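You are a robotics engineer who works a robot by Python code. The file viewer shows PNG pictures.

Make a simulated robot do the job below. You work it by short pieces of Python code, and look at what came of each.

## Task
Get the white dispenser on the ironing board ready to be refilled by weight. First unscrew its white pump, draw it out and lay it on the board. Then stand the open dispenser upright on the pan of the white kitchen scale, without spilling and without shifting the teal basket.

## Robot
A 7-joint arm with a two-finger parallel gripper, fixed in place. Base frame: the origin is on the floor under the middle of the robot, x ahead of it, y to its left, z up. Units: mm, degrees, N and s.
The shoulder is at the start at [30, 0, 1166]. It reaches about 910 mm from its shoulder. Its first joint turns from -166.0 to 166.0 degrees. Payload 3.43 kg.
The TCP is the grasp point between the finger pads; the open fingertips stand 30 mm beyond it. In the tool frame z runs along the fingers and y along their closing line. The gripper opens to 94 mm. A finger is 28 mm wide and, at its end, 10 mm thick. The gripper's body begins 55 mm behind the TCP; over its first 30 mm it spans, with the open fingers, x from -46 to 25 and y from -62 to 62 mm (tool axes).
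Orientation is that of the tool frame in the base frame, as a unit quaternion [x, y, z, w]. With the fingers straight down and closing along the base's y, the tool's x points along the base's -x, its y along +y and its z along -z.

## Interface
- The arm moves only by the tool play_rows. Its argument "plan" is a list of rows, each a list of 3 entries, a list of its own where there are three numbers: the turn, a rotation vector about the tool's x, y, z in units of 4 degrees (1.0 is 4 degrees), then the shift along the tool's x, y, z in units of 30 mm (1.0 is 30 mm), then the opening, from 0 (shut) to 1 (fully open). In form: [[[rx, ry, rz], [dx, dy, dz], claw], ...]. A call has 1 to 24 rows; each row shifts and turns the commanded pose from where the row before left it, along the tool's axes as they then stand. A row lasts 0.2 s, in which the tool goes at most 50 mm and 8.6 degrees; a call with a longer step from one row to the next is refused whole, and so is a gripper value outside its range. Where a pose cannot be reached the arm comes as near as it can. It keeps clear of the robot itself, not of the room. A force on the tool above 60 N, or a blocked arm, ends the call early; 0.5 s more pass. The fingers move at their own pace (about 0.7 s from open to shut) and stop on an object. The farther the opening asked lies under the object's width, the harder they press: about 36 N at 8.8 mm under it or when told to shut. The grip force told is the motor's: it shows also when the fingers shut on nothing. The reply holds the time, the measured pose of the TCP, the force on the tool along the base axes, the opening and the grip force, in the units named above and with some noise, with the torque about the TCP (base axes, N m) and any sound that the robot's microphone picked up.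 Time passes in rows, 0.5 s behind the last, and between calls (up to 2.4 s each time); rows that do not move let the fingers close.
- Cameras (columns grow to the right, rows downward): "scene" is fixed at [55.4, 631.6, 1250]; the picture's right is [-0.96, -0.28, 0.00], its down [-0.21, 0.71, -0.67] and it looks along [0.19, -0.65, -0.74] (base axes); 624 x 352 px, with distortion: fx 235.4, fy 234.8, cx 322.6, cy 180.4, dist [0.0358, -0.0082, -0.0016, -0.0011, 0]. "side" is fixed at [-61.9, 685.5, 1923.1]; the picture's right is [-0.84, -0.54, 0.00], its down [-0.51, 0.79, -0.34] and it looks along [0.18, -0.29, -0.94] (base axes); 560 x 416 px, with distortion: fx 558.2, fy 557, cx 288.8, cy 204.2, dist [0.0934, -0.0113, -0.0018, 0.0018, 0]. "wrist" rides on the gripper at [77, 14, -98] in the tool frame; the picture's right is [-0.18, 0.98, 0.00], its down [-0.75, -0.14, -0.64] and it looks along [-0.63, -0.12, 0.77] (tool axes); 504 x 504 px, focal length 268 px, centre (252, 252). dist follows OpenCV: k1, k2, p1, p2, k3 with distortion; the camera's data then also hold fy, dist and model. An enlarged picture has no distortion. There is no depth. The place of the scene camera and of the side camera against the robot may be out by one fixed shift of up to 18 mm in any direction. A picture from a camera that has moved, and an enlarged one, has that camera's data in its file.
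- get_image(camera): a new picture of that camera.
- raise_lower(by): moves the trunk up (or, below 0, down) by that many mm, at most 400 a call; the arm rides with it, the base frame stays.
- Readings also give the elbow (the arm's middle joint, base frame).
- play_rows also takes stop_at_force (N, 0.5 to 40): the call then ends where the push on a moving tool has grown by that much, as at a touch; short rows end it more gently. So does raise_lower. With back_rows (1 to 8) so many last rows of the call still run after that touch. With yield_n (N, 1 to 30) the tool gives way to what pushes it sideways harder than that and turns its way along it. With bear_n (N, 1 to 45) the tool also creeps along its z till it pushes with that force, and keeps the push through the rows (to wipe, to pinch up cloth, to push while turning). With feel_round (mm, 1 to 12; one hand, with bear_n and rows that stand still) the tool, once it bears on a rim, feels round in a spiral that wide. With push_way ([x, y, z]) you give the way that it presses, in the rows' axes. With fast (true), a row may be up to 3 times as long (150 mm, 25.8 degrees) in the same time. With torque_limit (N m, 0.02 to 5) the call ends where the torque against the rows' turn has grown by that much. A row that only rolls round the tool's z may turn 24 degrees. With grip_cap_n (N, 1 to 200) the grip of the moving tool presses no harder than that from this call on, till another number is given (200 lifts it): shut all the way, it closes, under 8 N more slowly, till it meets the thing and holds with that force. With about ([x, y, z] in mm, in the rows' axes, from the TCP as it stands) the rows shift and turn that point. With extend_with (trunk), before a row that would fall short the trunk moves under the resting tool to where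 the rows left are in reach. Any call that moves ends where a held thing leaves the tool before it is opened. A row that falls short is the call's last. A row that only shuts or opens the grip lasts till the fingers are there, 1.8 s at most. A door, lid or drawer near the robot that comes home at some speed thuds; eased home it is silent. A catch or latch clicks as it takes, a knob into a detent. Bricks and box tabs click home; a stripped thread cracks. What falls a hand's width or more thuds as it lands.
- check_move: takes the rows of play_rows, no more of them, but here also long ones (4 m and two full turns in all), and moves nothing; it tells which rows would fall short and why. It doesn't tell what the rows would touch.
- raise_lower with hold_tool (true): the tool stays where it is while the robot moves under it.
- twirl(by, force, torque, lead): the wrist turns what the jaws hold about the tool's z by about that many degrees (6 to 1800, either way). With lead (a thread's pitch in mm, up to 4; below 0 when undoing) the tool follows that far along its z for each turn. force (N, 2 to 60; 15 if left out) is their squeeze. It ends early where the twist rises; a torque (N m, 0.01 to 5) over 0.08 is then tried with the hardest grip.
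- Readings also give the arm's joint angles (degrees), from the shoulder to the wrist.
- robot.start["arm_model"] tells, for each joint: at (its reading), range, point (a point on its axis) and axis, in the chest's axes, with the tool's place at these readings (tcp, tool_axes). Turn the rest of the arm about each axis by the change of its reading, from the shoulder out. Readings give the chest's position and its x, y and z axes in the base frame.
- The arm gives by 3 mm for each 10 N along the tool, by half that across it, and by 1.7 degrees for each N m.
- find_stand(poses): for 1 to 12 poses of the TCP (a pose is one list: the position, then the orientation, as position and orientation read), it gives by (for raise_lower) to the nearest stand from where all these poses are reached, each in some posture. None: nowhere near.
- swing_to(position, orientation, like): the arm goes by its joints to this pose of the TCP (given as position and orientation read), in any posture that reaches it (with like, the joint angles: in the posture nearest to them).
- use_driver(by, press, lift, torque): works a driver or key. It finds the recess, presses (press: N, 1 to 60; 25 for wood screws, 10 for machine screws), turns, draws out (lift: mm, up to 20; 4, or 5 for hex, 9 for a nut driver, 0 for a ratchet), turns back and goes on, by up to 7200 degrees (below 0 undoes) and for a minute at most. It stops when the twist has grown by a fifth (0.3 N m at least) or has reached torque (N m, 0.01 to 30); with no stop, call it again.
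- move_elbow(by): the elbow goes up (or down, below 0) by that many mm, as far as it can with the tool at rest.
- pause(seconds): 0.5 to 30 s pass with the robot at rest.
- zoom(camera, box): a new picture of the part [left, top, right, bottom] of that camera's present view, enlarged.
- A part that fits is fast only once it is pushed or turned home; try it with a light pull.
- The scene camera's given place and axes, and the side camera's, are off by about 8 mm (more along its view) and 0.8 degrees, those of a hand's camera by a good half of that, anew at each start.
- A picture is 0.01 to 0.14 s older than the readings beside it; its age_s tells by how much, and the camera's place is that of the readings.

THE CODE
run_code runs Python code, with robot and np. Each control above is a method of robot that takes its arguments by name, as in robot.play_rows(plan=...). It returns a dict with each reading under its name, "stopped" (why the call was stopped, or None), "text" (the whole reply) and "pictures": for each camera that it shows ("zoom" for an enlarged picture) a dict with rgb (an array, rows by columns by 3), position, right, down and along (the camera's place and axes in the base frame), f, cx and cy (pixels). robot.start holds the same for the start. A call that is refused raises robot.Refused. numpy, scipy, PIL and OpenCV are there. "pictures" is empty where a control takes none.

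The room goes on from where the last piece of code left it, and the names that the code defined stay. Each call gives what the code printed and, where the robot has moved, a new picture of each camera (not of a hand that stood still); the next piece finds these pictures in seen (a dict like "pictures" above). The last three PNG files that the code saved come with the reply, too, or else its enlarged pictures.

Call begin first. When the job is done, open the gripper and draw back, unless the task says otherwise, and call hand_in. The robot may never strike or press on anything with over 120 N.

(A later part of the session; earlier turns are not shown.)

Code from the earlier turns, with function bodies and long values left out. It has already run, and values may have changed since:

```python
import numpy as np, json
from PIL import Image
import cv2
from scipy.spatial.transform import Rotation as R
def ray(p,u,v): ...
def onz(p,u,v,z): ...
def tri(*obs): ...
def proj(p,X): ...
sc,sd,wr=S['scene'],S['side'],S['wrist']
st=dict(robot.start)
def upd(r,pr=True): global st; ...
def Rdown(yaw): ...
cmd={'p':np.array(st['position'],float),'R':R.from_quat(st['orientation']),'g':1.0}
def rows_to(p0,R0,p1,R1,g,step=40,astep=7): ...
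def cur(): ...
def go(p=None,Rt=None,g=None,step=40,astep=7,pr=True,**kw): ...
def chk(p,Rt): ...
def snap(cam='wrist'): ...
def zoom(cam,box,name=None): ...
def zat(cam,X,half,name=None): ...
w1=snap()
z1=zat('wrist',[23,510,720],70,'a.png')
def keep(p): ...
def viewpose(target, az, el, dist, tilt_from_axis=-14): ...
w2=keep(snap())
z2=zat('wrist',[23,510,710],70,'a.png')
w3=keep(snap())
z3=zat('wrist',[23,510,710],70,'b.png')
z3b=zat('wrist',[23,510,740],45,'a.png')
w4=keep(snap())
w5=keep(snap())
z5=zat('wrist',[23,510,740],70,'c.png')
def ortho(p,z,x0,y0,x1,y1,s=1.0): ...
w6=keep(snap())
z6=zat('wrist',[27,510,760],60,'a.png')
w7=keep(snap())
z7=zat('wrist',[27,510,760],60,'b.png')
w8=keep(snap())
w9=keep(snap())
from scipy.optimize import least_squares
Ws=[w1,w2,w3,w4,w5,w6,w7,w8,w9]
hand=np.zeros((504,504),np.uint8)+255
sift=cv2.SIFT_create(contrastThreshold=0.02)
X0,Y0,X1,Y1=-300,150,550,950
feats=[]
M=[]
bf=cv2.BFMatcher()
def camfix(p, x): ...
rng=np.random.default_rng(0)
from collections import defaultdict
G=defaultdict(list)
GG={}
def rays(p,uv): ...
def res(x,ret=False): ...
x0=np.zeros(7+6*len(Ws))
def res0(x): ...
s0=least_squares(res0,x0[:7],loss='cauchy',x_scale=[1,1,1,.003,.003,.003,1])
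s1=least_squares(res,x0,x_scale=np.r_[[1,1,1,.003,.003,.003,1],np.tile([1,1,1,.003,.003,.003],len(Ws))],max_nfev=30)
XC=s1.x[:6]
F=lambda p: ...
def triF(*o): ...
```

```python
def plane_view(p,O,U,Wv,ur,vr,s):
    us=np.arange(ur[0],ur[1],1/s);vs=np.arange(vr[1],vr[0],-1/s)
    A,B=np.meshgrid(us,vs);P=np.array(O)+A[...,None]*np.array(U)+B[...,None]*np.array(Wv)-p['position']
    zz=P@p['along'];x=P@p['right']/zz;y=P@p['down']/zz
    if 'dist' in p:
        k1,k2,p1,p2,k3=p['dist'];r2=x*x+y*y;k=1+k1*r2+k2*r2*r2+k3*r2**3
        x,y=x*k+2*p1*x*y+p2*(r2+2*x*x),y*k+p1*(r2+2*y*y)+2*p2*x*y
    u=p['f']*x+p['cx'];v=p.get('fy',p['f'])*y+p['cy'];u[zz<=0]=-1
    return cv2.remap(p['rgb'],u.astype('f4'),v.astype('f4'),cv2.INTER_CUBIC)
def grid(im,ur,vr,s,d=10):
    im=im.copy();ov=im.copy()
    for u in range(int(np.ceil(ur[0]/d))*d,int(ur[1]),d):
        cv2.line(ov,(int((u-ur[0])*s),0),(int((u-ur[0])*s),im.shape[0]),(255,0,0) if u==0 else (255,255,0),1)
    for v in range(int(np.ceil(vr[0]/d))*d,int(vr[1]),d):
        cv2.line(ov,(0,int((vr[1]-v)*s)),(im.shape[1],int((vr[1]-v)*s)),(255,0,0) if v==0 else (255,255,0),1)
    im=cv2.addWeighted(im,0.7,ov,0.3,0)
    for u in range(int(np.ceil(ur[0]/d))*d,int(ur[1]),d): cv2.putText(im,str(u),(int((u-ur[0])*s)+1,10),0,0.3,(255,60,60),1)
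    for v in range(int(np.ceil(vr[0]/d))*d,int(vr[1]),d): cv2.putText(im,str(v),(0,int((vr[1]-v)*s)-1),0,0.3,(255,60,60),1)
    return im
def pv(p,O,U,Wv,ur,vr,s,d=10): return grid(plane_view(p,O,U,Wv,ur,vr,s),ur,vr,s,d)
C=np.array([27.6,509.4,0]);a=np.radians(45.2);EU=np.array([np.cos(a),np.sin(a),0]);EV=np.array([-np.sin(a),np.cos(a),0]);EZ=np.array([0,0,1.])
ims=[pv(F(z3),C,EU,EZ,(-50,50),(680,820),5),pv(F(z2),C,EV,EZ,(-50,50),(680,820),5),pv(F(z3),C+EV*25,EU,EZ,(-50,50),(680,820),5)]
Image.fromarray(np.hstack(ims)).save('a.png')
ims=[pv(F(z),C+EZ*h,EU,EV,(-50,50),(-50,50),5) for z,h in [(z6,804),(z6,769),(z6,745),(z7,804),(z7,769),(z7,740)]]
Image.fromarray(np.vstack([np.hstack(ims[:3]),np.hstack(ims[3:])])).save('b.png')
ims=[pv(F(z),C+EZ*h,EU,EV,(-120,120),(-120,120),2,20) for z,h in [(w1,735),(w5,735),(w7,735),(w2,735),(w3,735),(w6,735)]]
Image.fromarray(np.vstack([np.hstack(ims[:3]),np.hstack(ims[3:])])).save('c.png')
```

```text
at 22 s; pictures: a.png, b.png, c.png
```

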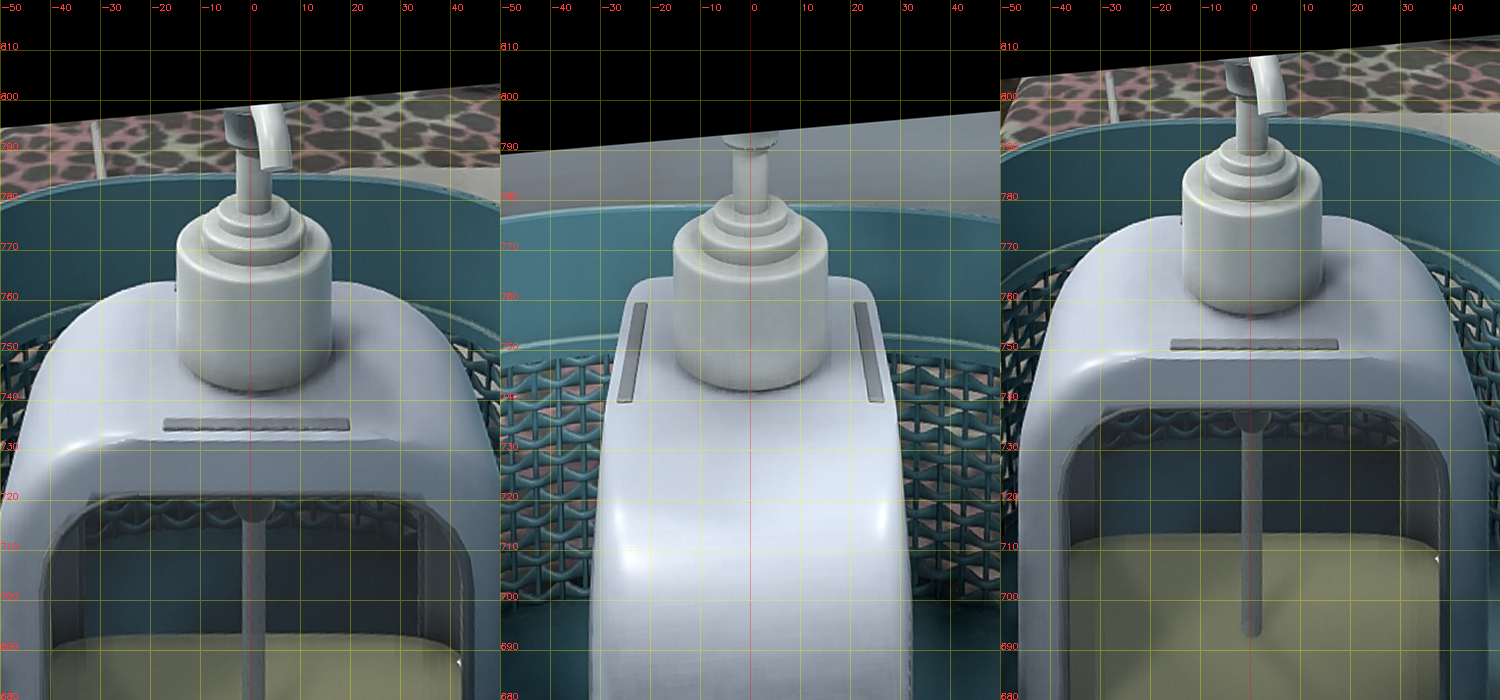

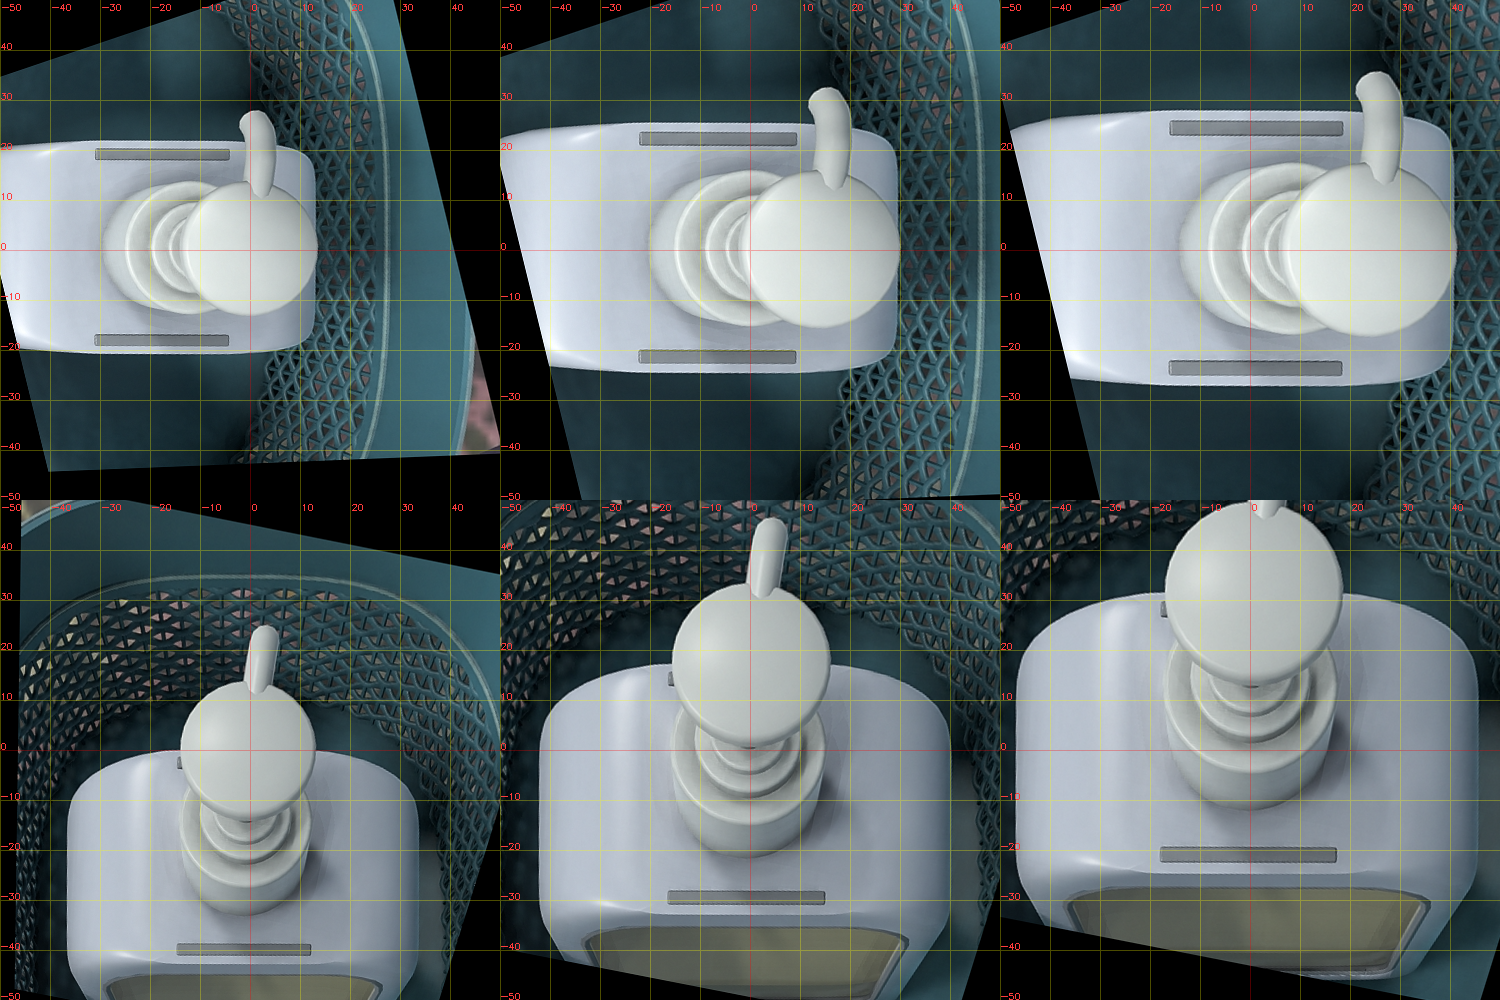

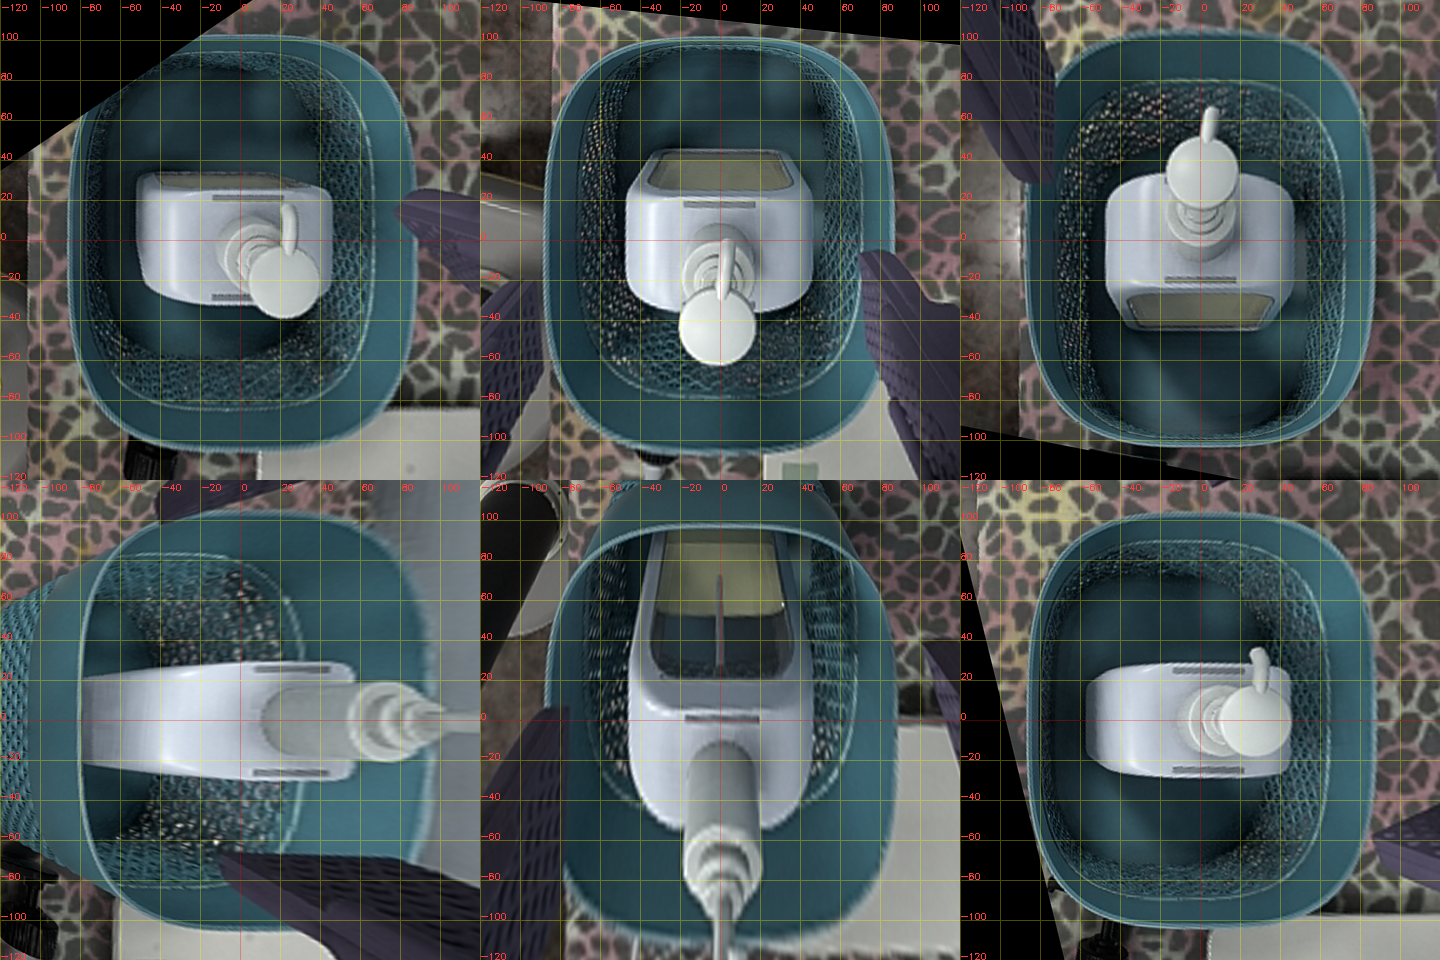

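```python
np.set_printoptions(precision=1)
def B(u,v,z): return C+u*EU+v*EV+z*EZ
go([150,470,950],Rdown(170))
upd(robot.raise_lower(by=-120,hold_tool=True))
go(B(-20,200,920),Rdown(150))
w10=keep(snap())
print(chk(B(-20,200,665),Rdown(150)))
Image.fromarray(pv(F(w10),B(0,0,640),EU,EV,(-150,260),(50,400),2,50)).save('a.png')
```

```text
t 23.8 pos [148.3, 471.2, 948.6] q [0.087, 0.996, -0.002, 0.001] F [-0.7, -0.9, 0.6] T [0.0, 0.01, -0.02] w 94.1 gf 0.0 J [-87.3, 42.5, -14.8, 104.9, 17.2, 35.0, 72.0] stop None
t 26.1 pos [149.8, 471.5, 949.5] q [0.086, 0.996, -0.002, 0.001] F [-1.1, -0.2, -0.1] T [0.02, 0.03, 0.0] w 94.1 gf 0.0 J [-90.8, 30.4, -19.5, 102.0, 12.4, 49.9, 75.5] stop None
t 28.5 pos [-129.4, 639.7, 916.8] q [0.261, 0.965, -0.001, 0.003] F [0.5, -0.1, -0.9] T [-0.03, 0.05, 0.05] w 94.1 gf 0.0 J [-111.6, 60.5, -18.8, 50.5, 17.1, 71.4, 126.6] stop None
every row is in reach
at 29 s; pictures: scene, wrist, side, a.png
```

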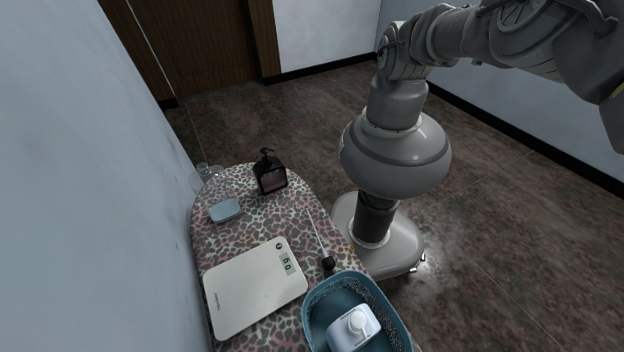

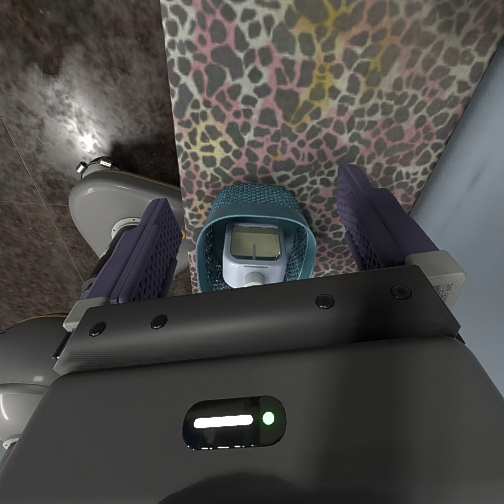

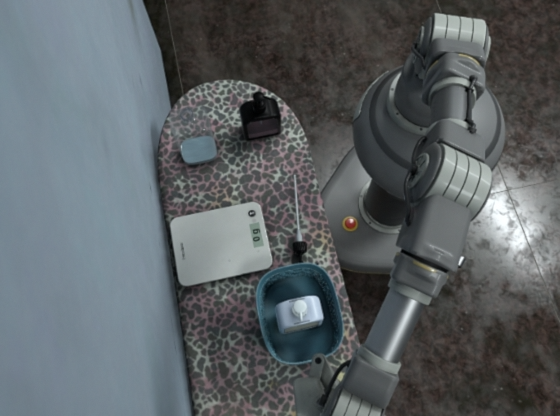

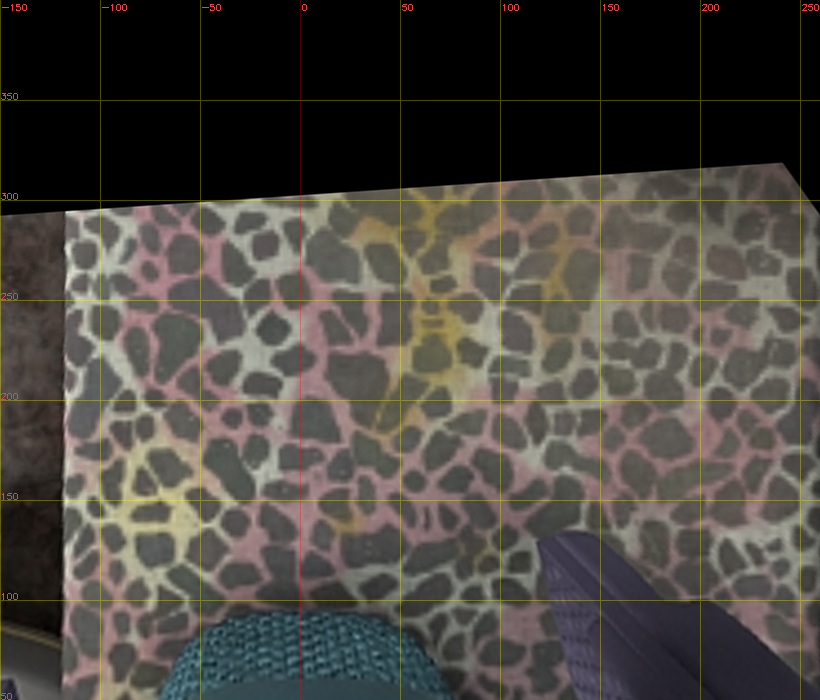

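```python
go(B(-20,200,780),Rdown(150),g=0.33)
go(B(-20,200,695),Rdown(150),step=20)
w11=keep(snap())
go(B(-20,200,655),Rdown(150),step=2,stop_at_force=3)
print(st['text'])
upd(robot.pause(seconds=0.6))
```

```text
t 29.9 pos [-133.2, 637.0, 783.8] q [0.26, 0.966, 0.001, -0.002] F [-0.3, -0.6, -1.0] T [-0.02, 0.01, 0.03] w 31.5 gf 0.0 J [-112.0, 70.5, -18.2, 53.0, 20.3, 58.8, 125.2] stop None
t 31.6 pos [-125.2, 634.4, 693.9] q [0.256, 0.967, 0.001, -0.002] F [-0.7, 0.3, 0.7] T [-0.03, -0.03, -0.02] w 31.5 gf 0.0 J [-110.4, 80.1, -16.6, 48.8, 20.8, 53.2, 124.4] stop None
t 35.2 pos [-126.0, 635.1, 669.4] q [0.261, 0.965, 0.0, -0.003] F [1.3, -0.1, 1.5] T [0.0, -0.06, -0.01] w 31.5 gf 0.1 J [-110.0, 83.7, -16.6, 45.2, 20.9, 53.1, 125.4] stop stopped in row 16: the force on the tool changed by as much as was asked; the commanded pose now lies on the row's line, as far along as the tool got
clock: 35.2
position: [-126.0, 635.1, 669.4]
orientation: [0.261, 0.965, 0.0, -0.003]
force: [1.3, -0.1, 1.5]
wrist_torque: [0.0, -0.06, -0.01]
grip_width: 31.5
grip_force: 0.1
joint angles: [-110.0, 83.7, -16.6, 45.2, 20.9, 53.1, 125.4]
elbow: [-86.2, 347.1, 1049.1]
joints allow a turn about the tool's z of: [50.0, -320.0]
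trunk travel left (down, up): [-54.0, 536.0]
chest position: [0.6, 0.2, 1045.2]
chest axes: [[1.0, 0.0, 0.0001], [0.0, 1.0, 0.0], [-0.0001, 0.0, 1.0]]
stopped in row 16: the force on the tool changed by as much as was asked; the commanded pose now lies on the row's line, as far along as the tool got
t 35.8 pos [-126.1, 633.4, 669.1] q [0.261, 0.965, 0.0, -0.003] F [-0.3, 0.2, -0.4] T [-0.01, -0.03, -0.03] w 31.5 gf 0.1 J [-110.0, 83.4, -16.5, 45.8, 20.9, 52.8, 125.2] stop None
at 36 s; pictures: scene, wrist, side
```

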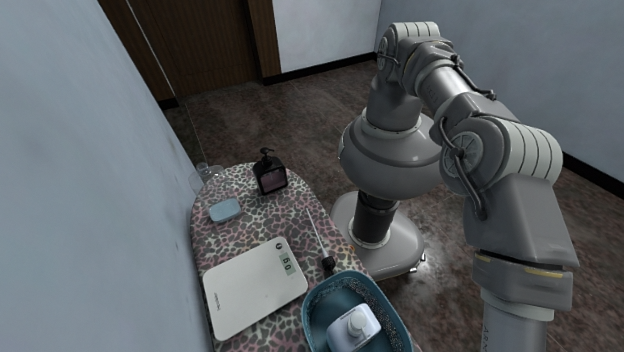

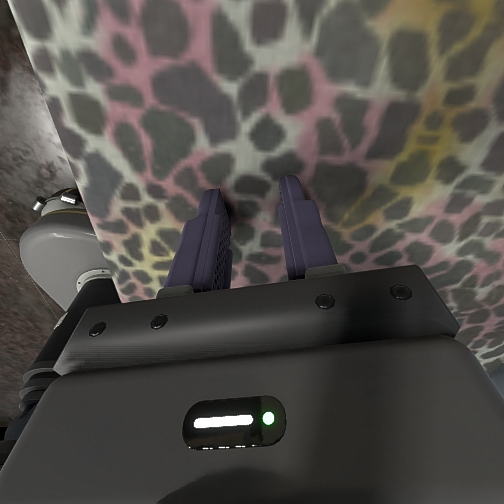

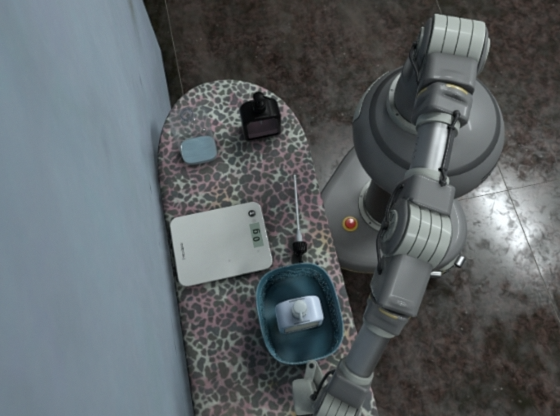

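```python
def settle(t=0.5,pr=False): return upd(robot.pause(seconds=t),pr)
def mv(p=None,Rt=None,g=None,fine=False,**kw):
    settle()
    r=go(p,Rt,g,pr=False,**kw)
    if r['stopped']: upd(r); return r
    settle()
    if fine:
        for _ in range(2):
            p0,R0=cur()
            if np.linalg.norm(p0-p)<0.6 and np.degrees((R0.inv()*Rt).magnitude())<0.4: break
            go(p,Rt,pr=False); settle()
    return upd(st)
mv(B(-20,200,870),Rdown(150),g=0.65)
YS=129
mv(B(0,0,870),Rdown(YS),fine=True)
mv(B(0,0,815),Rdown(YS),fine=True,step=15)
w12=snap(); z12=zat('wrist',B(0,0,770),90,'a.png')
Fz=F(z12); im=z12['rgb'].copy()
def circ(im,p,c,r,col=(255,0,0)):
    for t in np.linspace(0,2*np.pi,60):
        u,v=proj(p,np.array(c)+r*np.array([np.cos(t),np.sin(t),0])); cv2.circle(im,(int(round(u)),int(round(v))),1,col,-1)
circ(im,Fz,B(0,0,770),15.5);circ(im,Fz,B(0,0,750.5),15.5);circ(im,Fz,B(0,0,804),13.5)
Image.fromarray(im).save('a.png')
```

```text
t 38.6 pos [-126.6, 638.0, 871.1] q [0.258, 0.966, -0.001, 0.005] F [-0.6, 1.1, 0.2] T [0.01, -0.02, -0.01] w 61.5 gf 0.1 J [-111.8, 62.8, -18.4, 53.4, 17.4, 66.4, 125.7] stop None
t 44.1 pos [28.1, 508.3, 870.2] q [0.429, 0.903, 0.002, 0.002] F [0.8, -0.1, -0.4] T [0.01, 0.0, 0.0] w 61.5 gf 0.0 J [-108.1, 41.6, -24.3, 99.8, 23.0, 43.5, 123.2] stop None
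t 48.7 pos [27.8, 508.4, 815.4] q [0.429, 0.903, 0.001, 0.003] F [-0.6, 0.6, -0.6] T [0.0, 0.01, -0.01] w 61.5 gf 0.1 J [-105.9, 47.4, -21.3, 99.5, 25.4, 37.9, 121.4] stop None
at 49 s; pictures: scene, wrist, side, a.png
```

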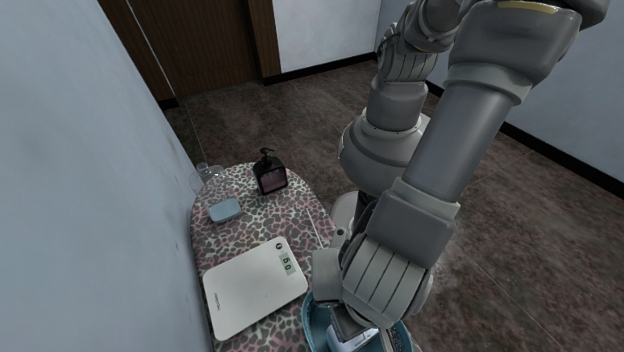

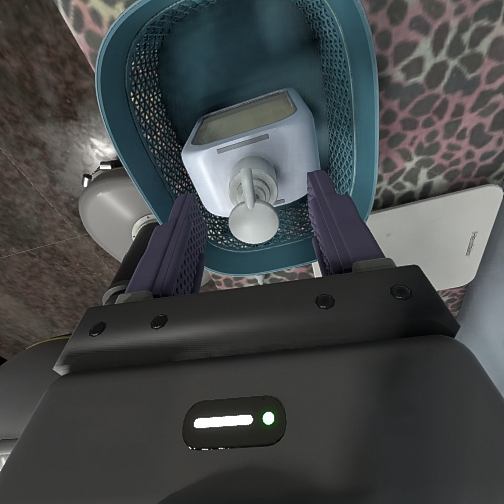

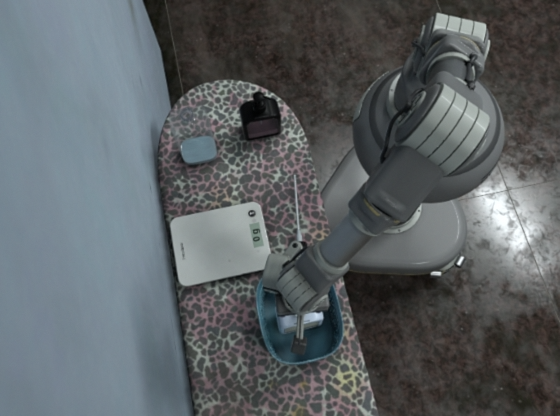

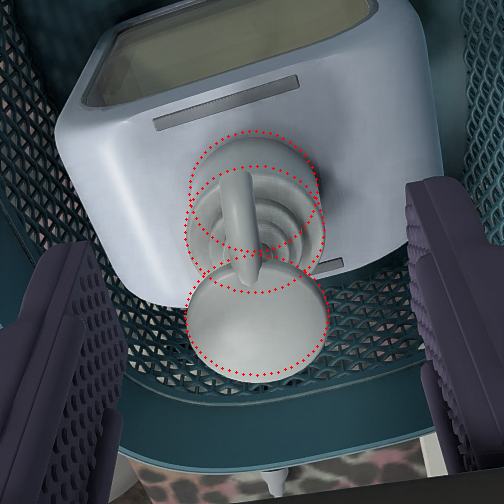

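```python
CP=C+np.array([0.4,-0.6,0])
mv(CP+EZ*784.5,Rdown(YS),step=4,stop_at_force=4)
mv(CP+EZ*784.5,Rdown(YS),fine=True)
def grip(g,cap=None,n=2):
    cmd['g']=g
    kw={} if cap is None else dict(grip_cap_n=cap)
    upd(robot.play_rows(plan=[[[0,0,0],[0,0,0],g]]*n,**kw),False)
    return settle(0.8,True)
grip(0.42)
z13=zat('wrist',B(0,0,760),70,'a.png')
grip(0.0,cap=25)
z14=zat('wrist',B(0,0,760),70,'b.png')
```

```text
t 51.8 pos [26.9, 509.2, 782.9] q [0.431, 0.902, 0.0, -0.003] F [-0.4, -0.8, -0.3] T [0.02, 0.02, -0.02] w 61.5 gf 0.0 J [-104.3, 51.0, -19.2, 98.9, 27.2, 34.7, 120.2] stop None
t 55.9 pos [28.0, 508.4, 784.2] q [0.428, 0.904, 0.0, -0.003] F [0.0, 0.1, -0.3] T [0.06, 0.0, -0.03] w 61.5 gf 0.0 J [-104.0, 50.7, -19.0, 99.4, 27.0, 34.4, 119.5] stop None
t 57.4 pos [28.0, 508.5, 784.3] q [0.428, 0.904, 0.0, -0.003] F [-0.4, 0.0, -0.1] T [-0.02, -0.03, -0.02] w 39.5 gf 0.1 J [-104.0, 50.7, -19.0, 99.4, 27.0, 34.4, 119.5] stop None
t 59.6 pos [28.2, 507.2, 784.6] q [0.428, 0.904, 0.0, -0.003] F [-0.7, 0.1, 0.4] T [0.02, -0.02, 0.01] w 30.0 gf 24.0 J [-104.1, 50.7, -19.1, 99.3, 27.0, 34.6, 119.6] stop None
at 60 s; pictures: scene, wrist, side, a.png, b.png
```

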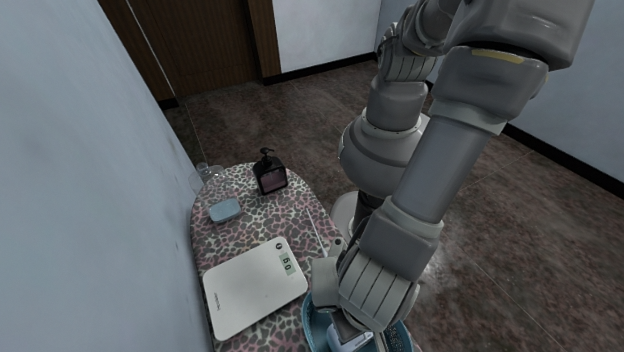

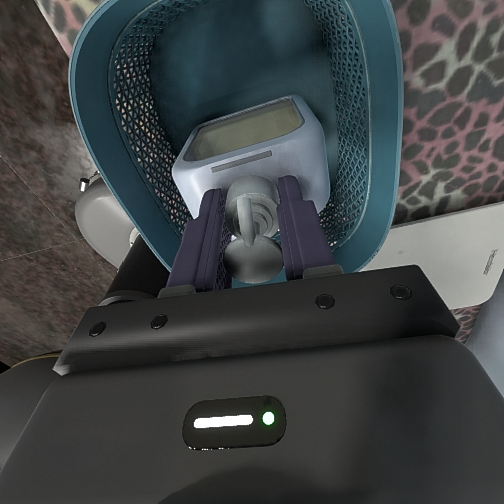

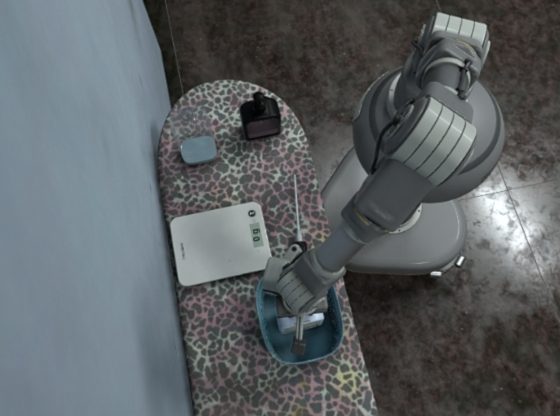

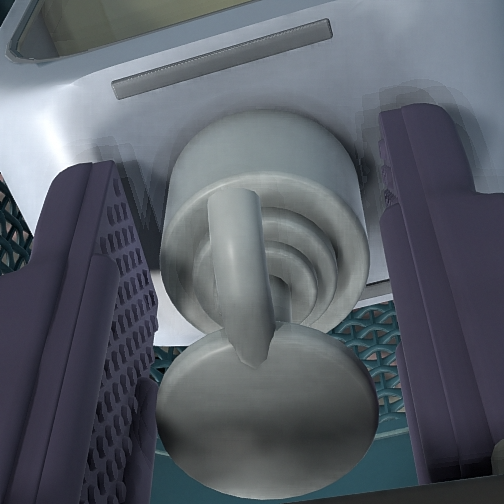

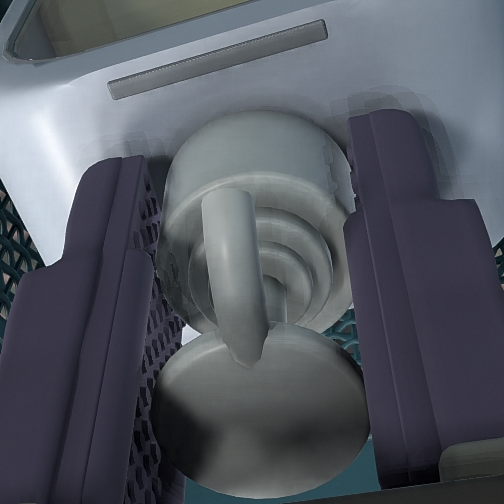

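```python
def topview(name=None,z=750.4,half=60,s=4):
    p=zat('wrist',B(0,0,750),130)
    im=pv(F(p),C+EZ*z,EU,EV,(-half,half),(-half,half),s)
    if name: Image.fromarray(im).save(name)
    return im
t0=topview()
r=upd(robot.play_rows(plan=[[[0,0,-0.5],[0,0,0],0]]*10,torque_limit=0.3)); print(r['text'])
settle(0.6,True)
t1=topview()
Image.fromarray(np.hstack([t0,t1])).save('a.png')
```

```text
t 62.9 pos [27.9, 507.4, 785.7] q [0.267, 0.964, -0.001, -0.001] F [-0.7, -0.6, -1.0] T [0.05, -0.02, 0.02] w 30.0 gf 24.3 J [-101.0, 49.8, -14.7, 99.3, 20.8, 33.7, 104.8] stop None
clock: 62.9
position: [27.9, 507.4, 785.7]
orientation: [0.267, 0.964, -0.001, -0.001]
force: [-0.7, -0.6, -1.0]
wrist_torque: [0.05, -0.02, 0.02]
grip_width: 30.0
grip_force: 24.3
joint angles: [-101.0, 49.8, -14.7, 99.3, 20.8, 33.7, 104.8]
elbow: [-17.2, 299.1, 1252.4]
joints allow a turn about the tool's z of: [100.0, -340.0]
trunk travel left (down, up): [-54.0, 536.0]
chest position: [0.7, 0.4, 1045.2]
chest axes: [[1.0, 0.0, 0.0001], [0.0, 1.0, -0.0002], [-0.0001, 0.0002, 1.0]]
t 63.5 pos [27.8, 507.7, 785.4] q [0.267, 0.964, -0.001, -0.001] F [0.1, 0.0, -0.5] T [0.0, 0.0, -0.02] w 30.0 gf 23.4 J [-101.0, 49.8, -14.7, 99.2, 20.8, 33.7, 104.9] stop None
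at 64 s; pictures: scene, wrist, side, a.png
```

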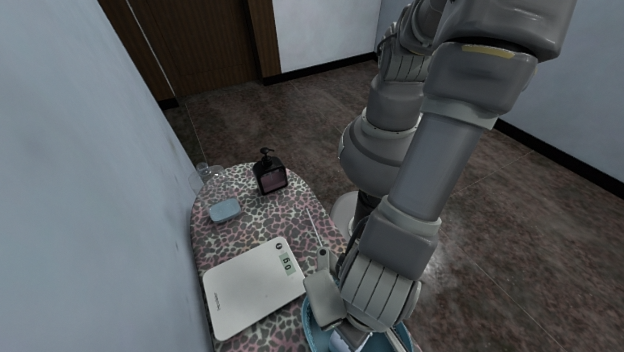

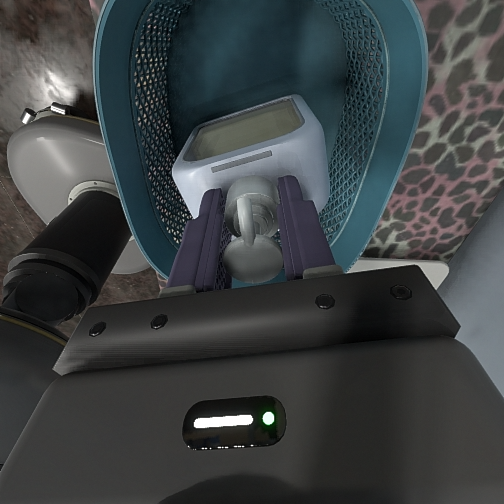

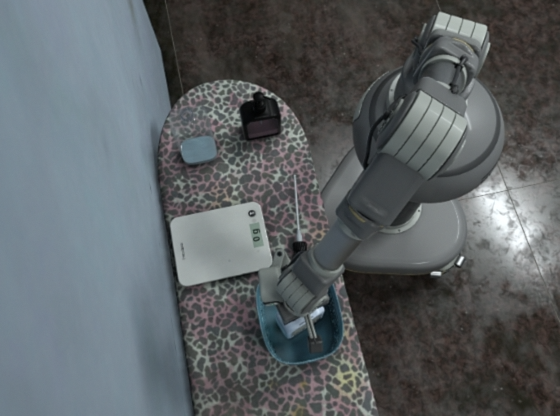

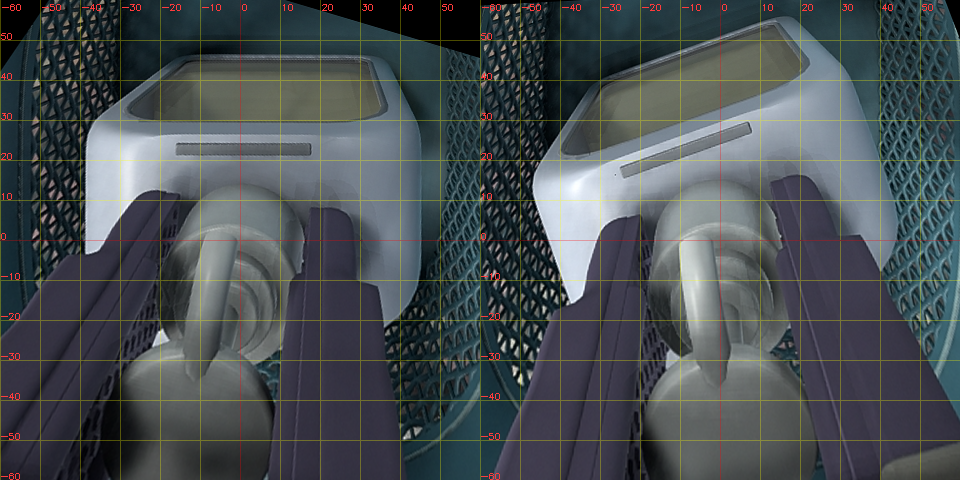

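```python
sd0=snap('side')
grip(0.0,cap=200)
r=upd(robot.play_rows(plan=[[[0,0,0],[0,0,0],0]]*8,bear_n=15)); 
t0=topview()
r=upd(robot.play_rows(plan=[[[0,0,-0.4],[0,0,0],0]]*10,bear_n=15,torque_limit=0.6)); print(r['text'])
settle(0.6,True)
t1=topview()
Image.fromarray(np.hstack([t0,t1])).save('a.png')
```

```text
t 65.0 pos [27.7, 507.9, 785.5] q [0.262, 0.965, -0.002, -0.001] F [0.4, 0.3, -0.2] T [0.04, -0.01, -0.01] w 29.9 gf 35.2 J [-100.9, 49.8, -14.6, 99.2, 20.6, 33.8, 104.5] stop None
t 66.8 pos [28.2, 508.7, 783.7] q [0.262, 0.965, -0.001, -0.002] F [0.2, -1.5, 14.9] T [-0.04, 0.09, 0.0] w 29.9 gf 34.9 J [-100.7, 50.1, -14.4, 99.0, 20.7, 33.6, 104.3] stop None
t 69.2 pos [27.3, 508.1, 784.1] q [0.134, 0.991, 0.0, -0.004] F [-1.0, 0.5, 15.0] T [-0.13, 0.11, -0.22] w 29.9 gf 35.6 J [-98.1, 49.6, -10.8, 99.1, 15.9, 32.9, 92.9] stop None
clock: 69.2
position: [27.3, 508.1, 784.1]
orientation: [0.134, 0.991, 0.0, -0.004]
force: [-1.0, 0.5, 15.0]
wrist_torque: [-0.13, 0.11, -0.22]
grip_width: 29.9
grip_force: 35.6
joint angles: [-98.1, 49.6, -10.8, 99.1, 15.9, 32.9, 92.9]
elbow: [-5.9, 298.9, 1253.7]
joints allow a turn about the tool's z of: [110.0, -330.0]
trunk travel left (down, up): [-54.0, 536.0]
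chest position: [-1.6, -1.8, 1043.6]
chest axes: [[1.0, 0.0, 0.0002], [0.0, 1.0, 0.0007], [-0.0002, -0.0007, 1.0]]
t 69.8 pos [27.3, 508.1, 784.0] q [0.131, 0.991, -0.001, -0.003] F [-1.3, 0.9, 14.2] T [-0.09, 0.07, -0.1] w 29.9 gf 35.4 J [-98.0, 49.6, -10.7, 99.1, 15.9, 32.9, 92.7] stop None
at 70 s; pictures: scene, wrist, side, a.png
```

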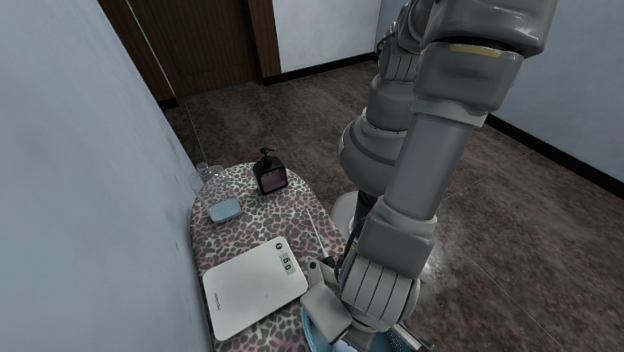

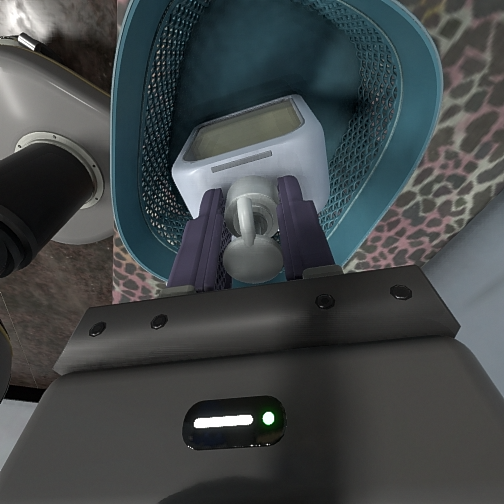

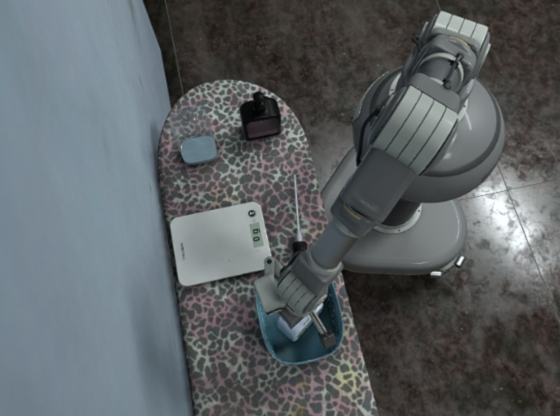

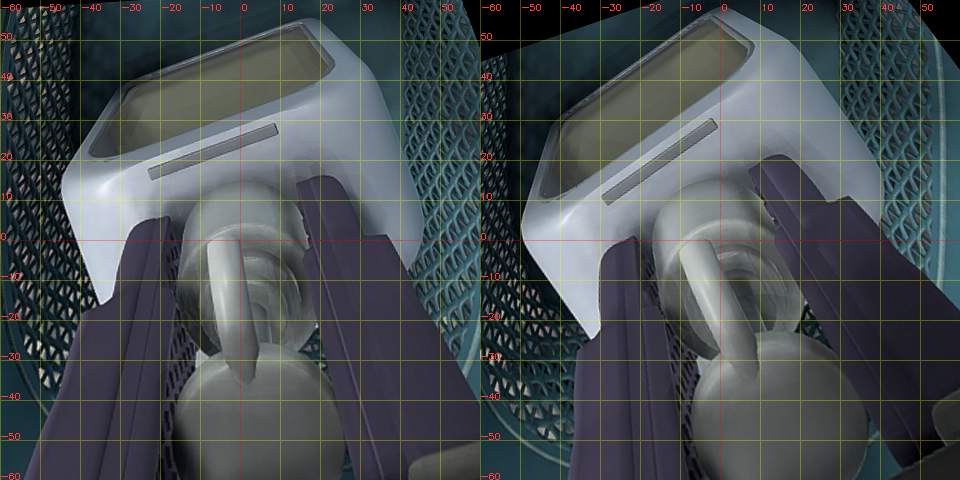

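```python
def basket_check(name='b.png'):
    p=snap('side')
    a=sd['rgb'][240:380,230:370]; b=p['rgb'][240:380,230:370]
    im=np.hstack([cv2.resize(x,None,fx=4,fy=4,interpolation=cv2.INTER_CUBIC) for x in (a,b)])
    Image.fromarray(im).save(name)
r=upd(robot.play_rows(plan=[[[0,0,0],[0,0,0],0]]*8,bear_n=30)); 
t0=topview()
r=upd(robot.play_rows(plan=[[[0,0,-0.3],[0,0,0],0]]*10,bear_n=30,torque_limit=0.8)); print(r['text'])
settle(0.6,True)
t1=topview()
Image.fromarray(np.hstack([t0,t1])).save('a.png'); basket_check()
```

```text
t 71.6 pos [27.5, 508.1, 783.9] q [0.13, 0.991, -0.001, -0.003] F [0.0, 0.2, 30.8] T [-0.26, 0.12, -0.05] w 29.9 gf 35.5 J [-98.0, 49.8, -10.7, 98.9, 15.8, 32.9, 92.6] stop None
t 74.5 pos [27.5, 508.3, 783.9] q [0.028, 1.0, 0.003, -0.002] F [0.5, 0.0, 30.1] T [-0.31, 0.1, -0.3] w 29.9 gf 35.5 J [-96.1, 49.4, -8.0, 99.1, 12.0, 32.0, 84.1] stop None
clock: 74.5
position: [27.5, 508.3, 783.9]
orientation: [0.028, 1.0, 0.003, -0.002]
force: [0.5, 0.0, 30.1]
wrist_torque: [-0.31, 0.1, -0.3]
grip_width: 29.9
grip_force: 35.5
joint angles: [-96.1, 49.4, -8.0, 99.1, 12.0, 32.0, 84.1]
elbow: [0.9, 300.2, 1251.1]
joints allow a turn about the tool's z of: [130.0, -310.0]
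trunk travel left (down, up): [-54.0, 536.0]
chest position: [-1.0, -2.9, 1044.1]
chest axes: [[1.0, 0.0, 0.0002], [0.0, 1.0, 0.0016], [-0.0002, -0.0016, 1.0]]
t 75.1 pos [27.6, 508.4, 783.9] q [0.027, 1.0, 0.003, -0.003] F [-0.4, -1.1, 28.6] T [-0.3, 0.15, -0.21] w 29.9 gf 35.4 J [-96.0, 49.4, -7.9, 99.1, 11.9, 32.0, 83.8] stop None
at 75 s; pictures: scene, wrist, side, a.png, b.png
```

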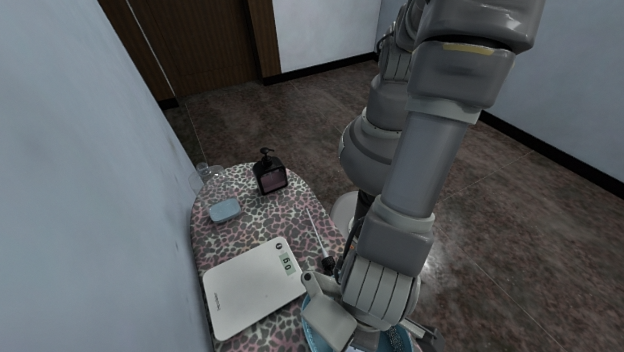

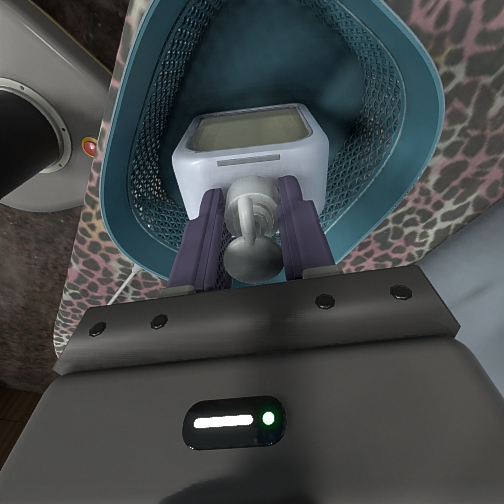

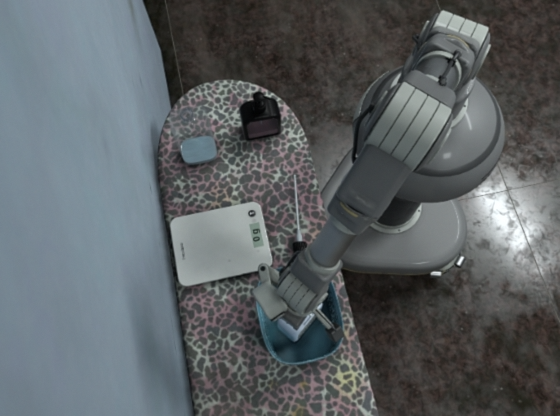

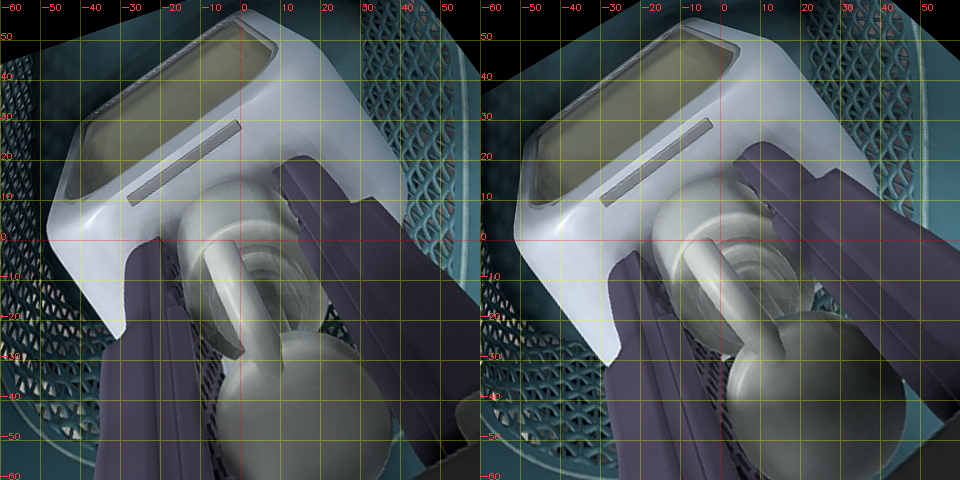

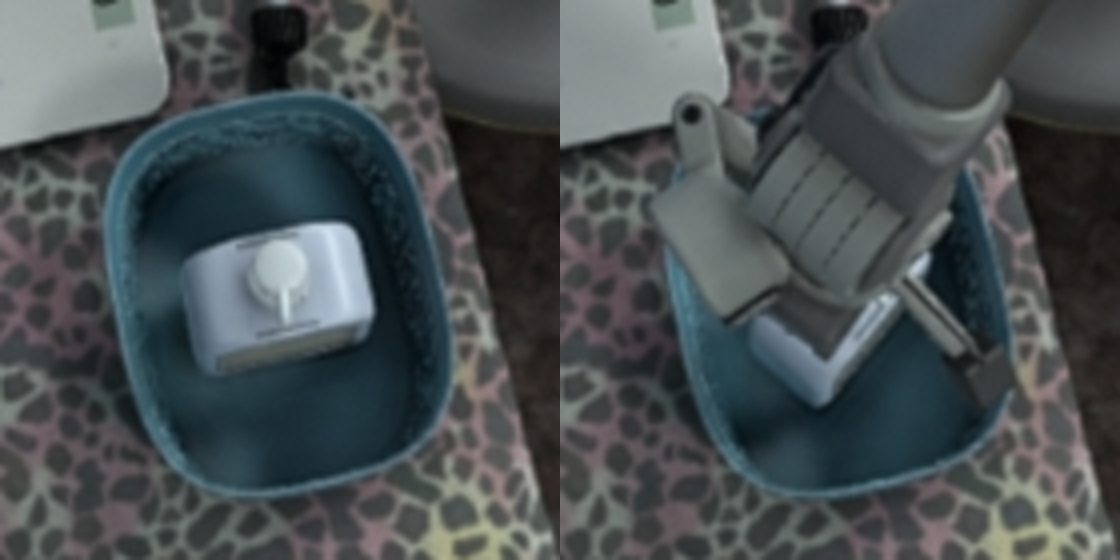

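```python
ims=[]
for k in range(2):
    r=upd(robot.play_rows(plan=[[[0,0,-0.6],[0,0,0],0]]*10,bear_n=30,torque_limit=0.8))
    ims.append(topview())
Image.fromarray(np.hstack(ims)).save('a.png'); basket_check()
```

```text
t 77.6 pos [28.5, 509.1, 784.6] q [-0.185, 0.983, 0.003, -0.003] F [-0.5, 0.1, 28.9] T [-0.31, -0.01, -0.07] w 29.9 gf 36.0 J [-91.5, 49.2, -2.0, 98.9, 3.7, 31.8, 65.8] stop None
t 80.2 pos [28.4, 509.2, 784.8] q [-0.383, 0.924, 0.005, -0.002] F [-1.2, 0.8, 31.4] T [-0.33, 0.04, -0.05] w 29.9 gf 35.4 J [-87.4, 49.2, 3.6, 98.9, -4.3, 31.8, 48.4] stop None
at 80 s; pictures: scene, wrist, side, a.png, b.png
```

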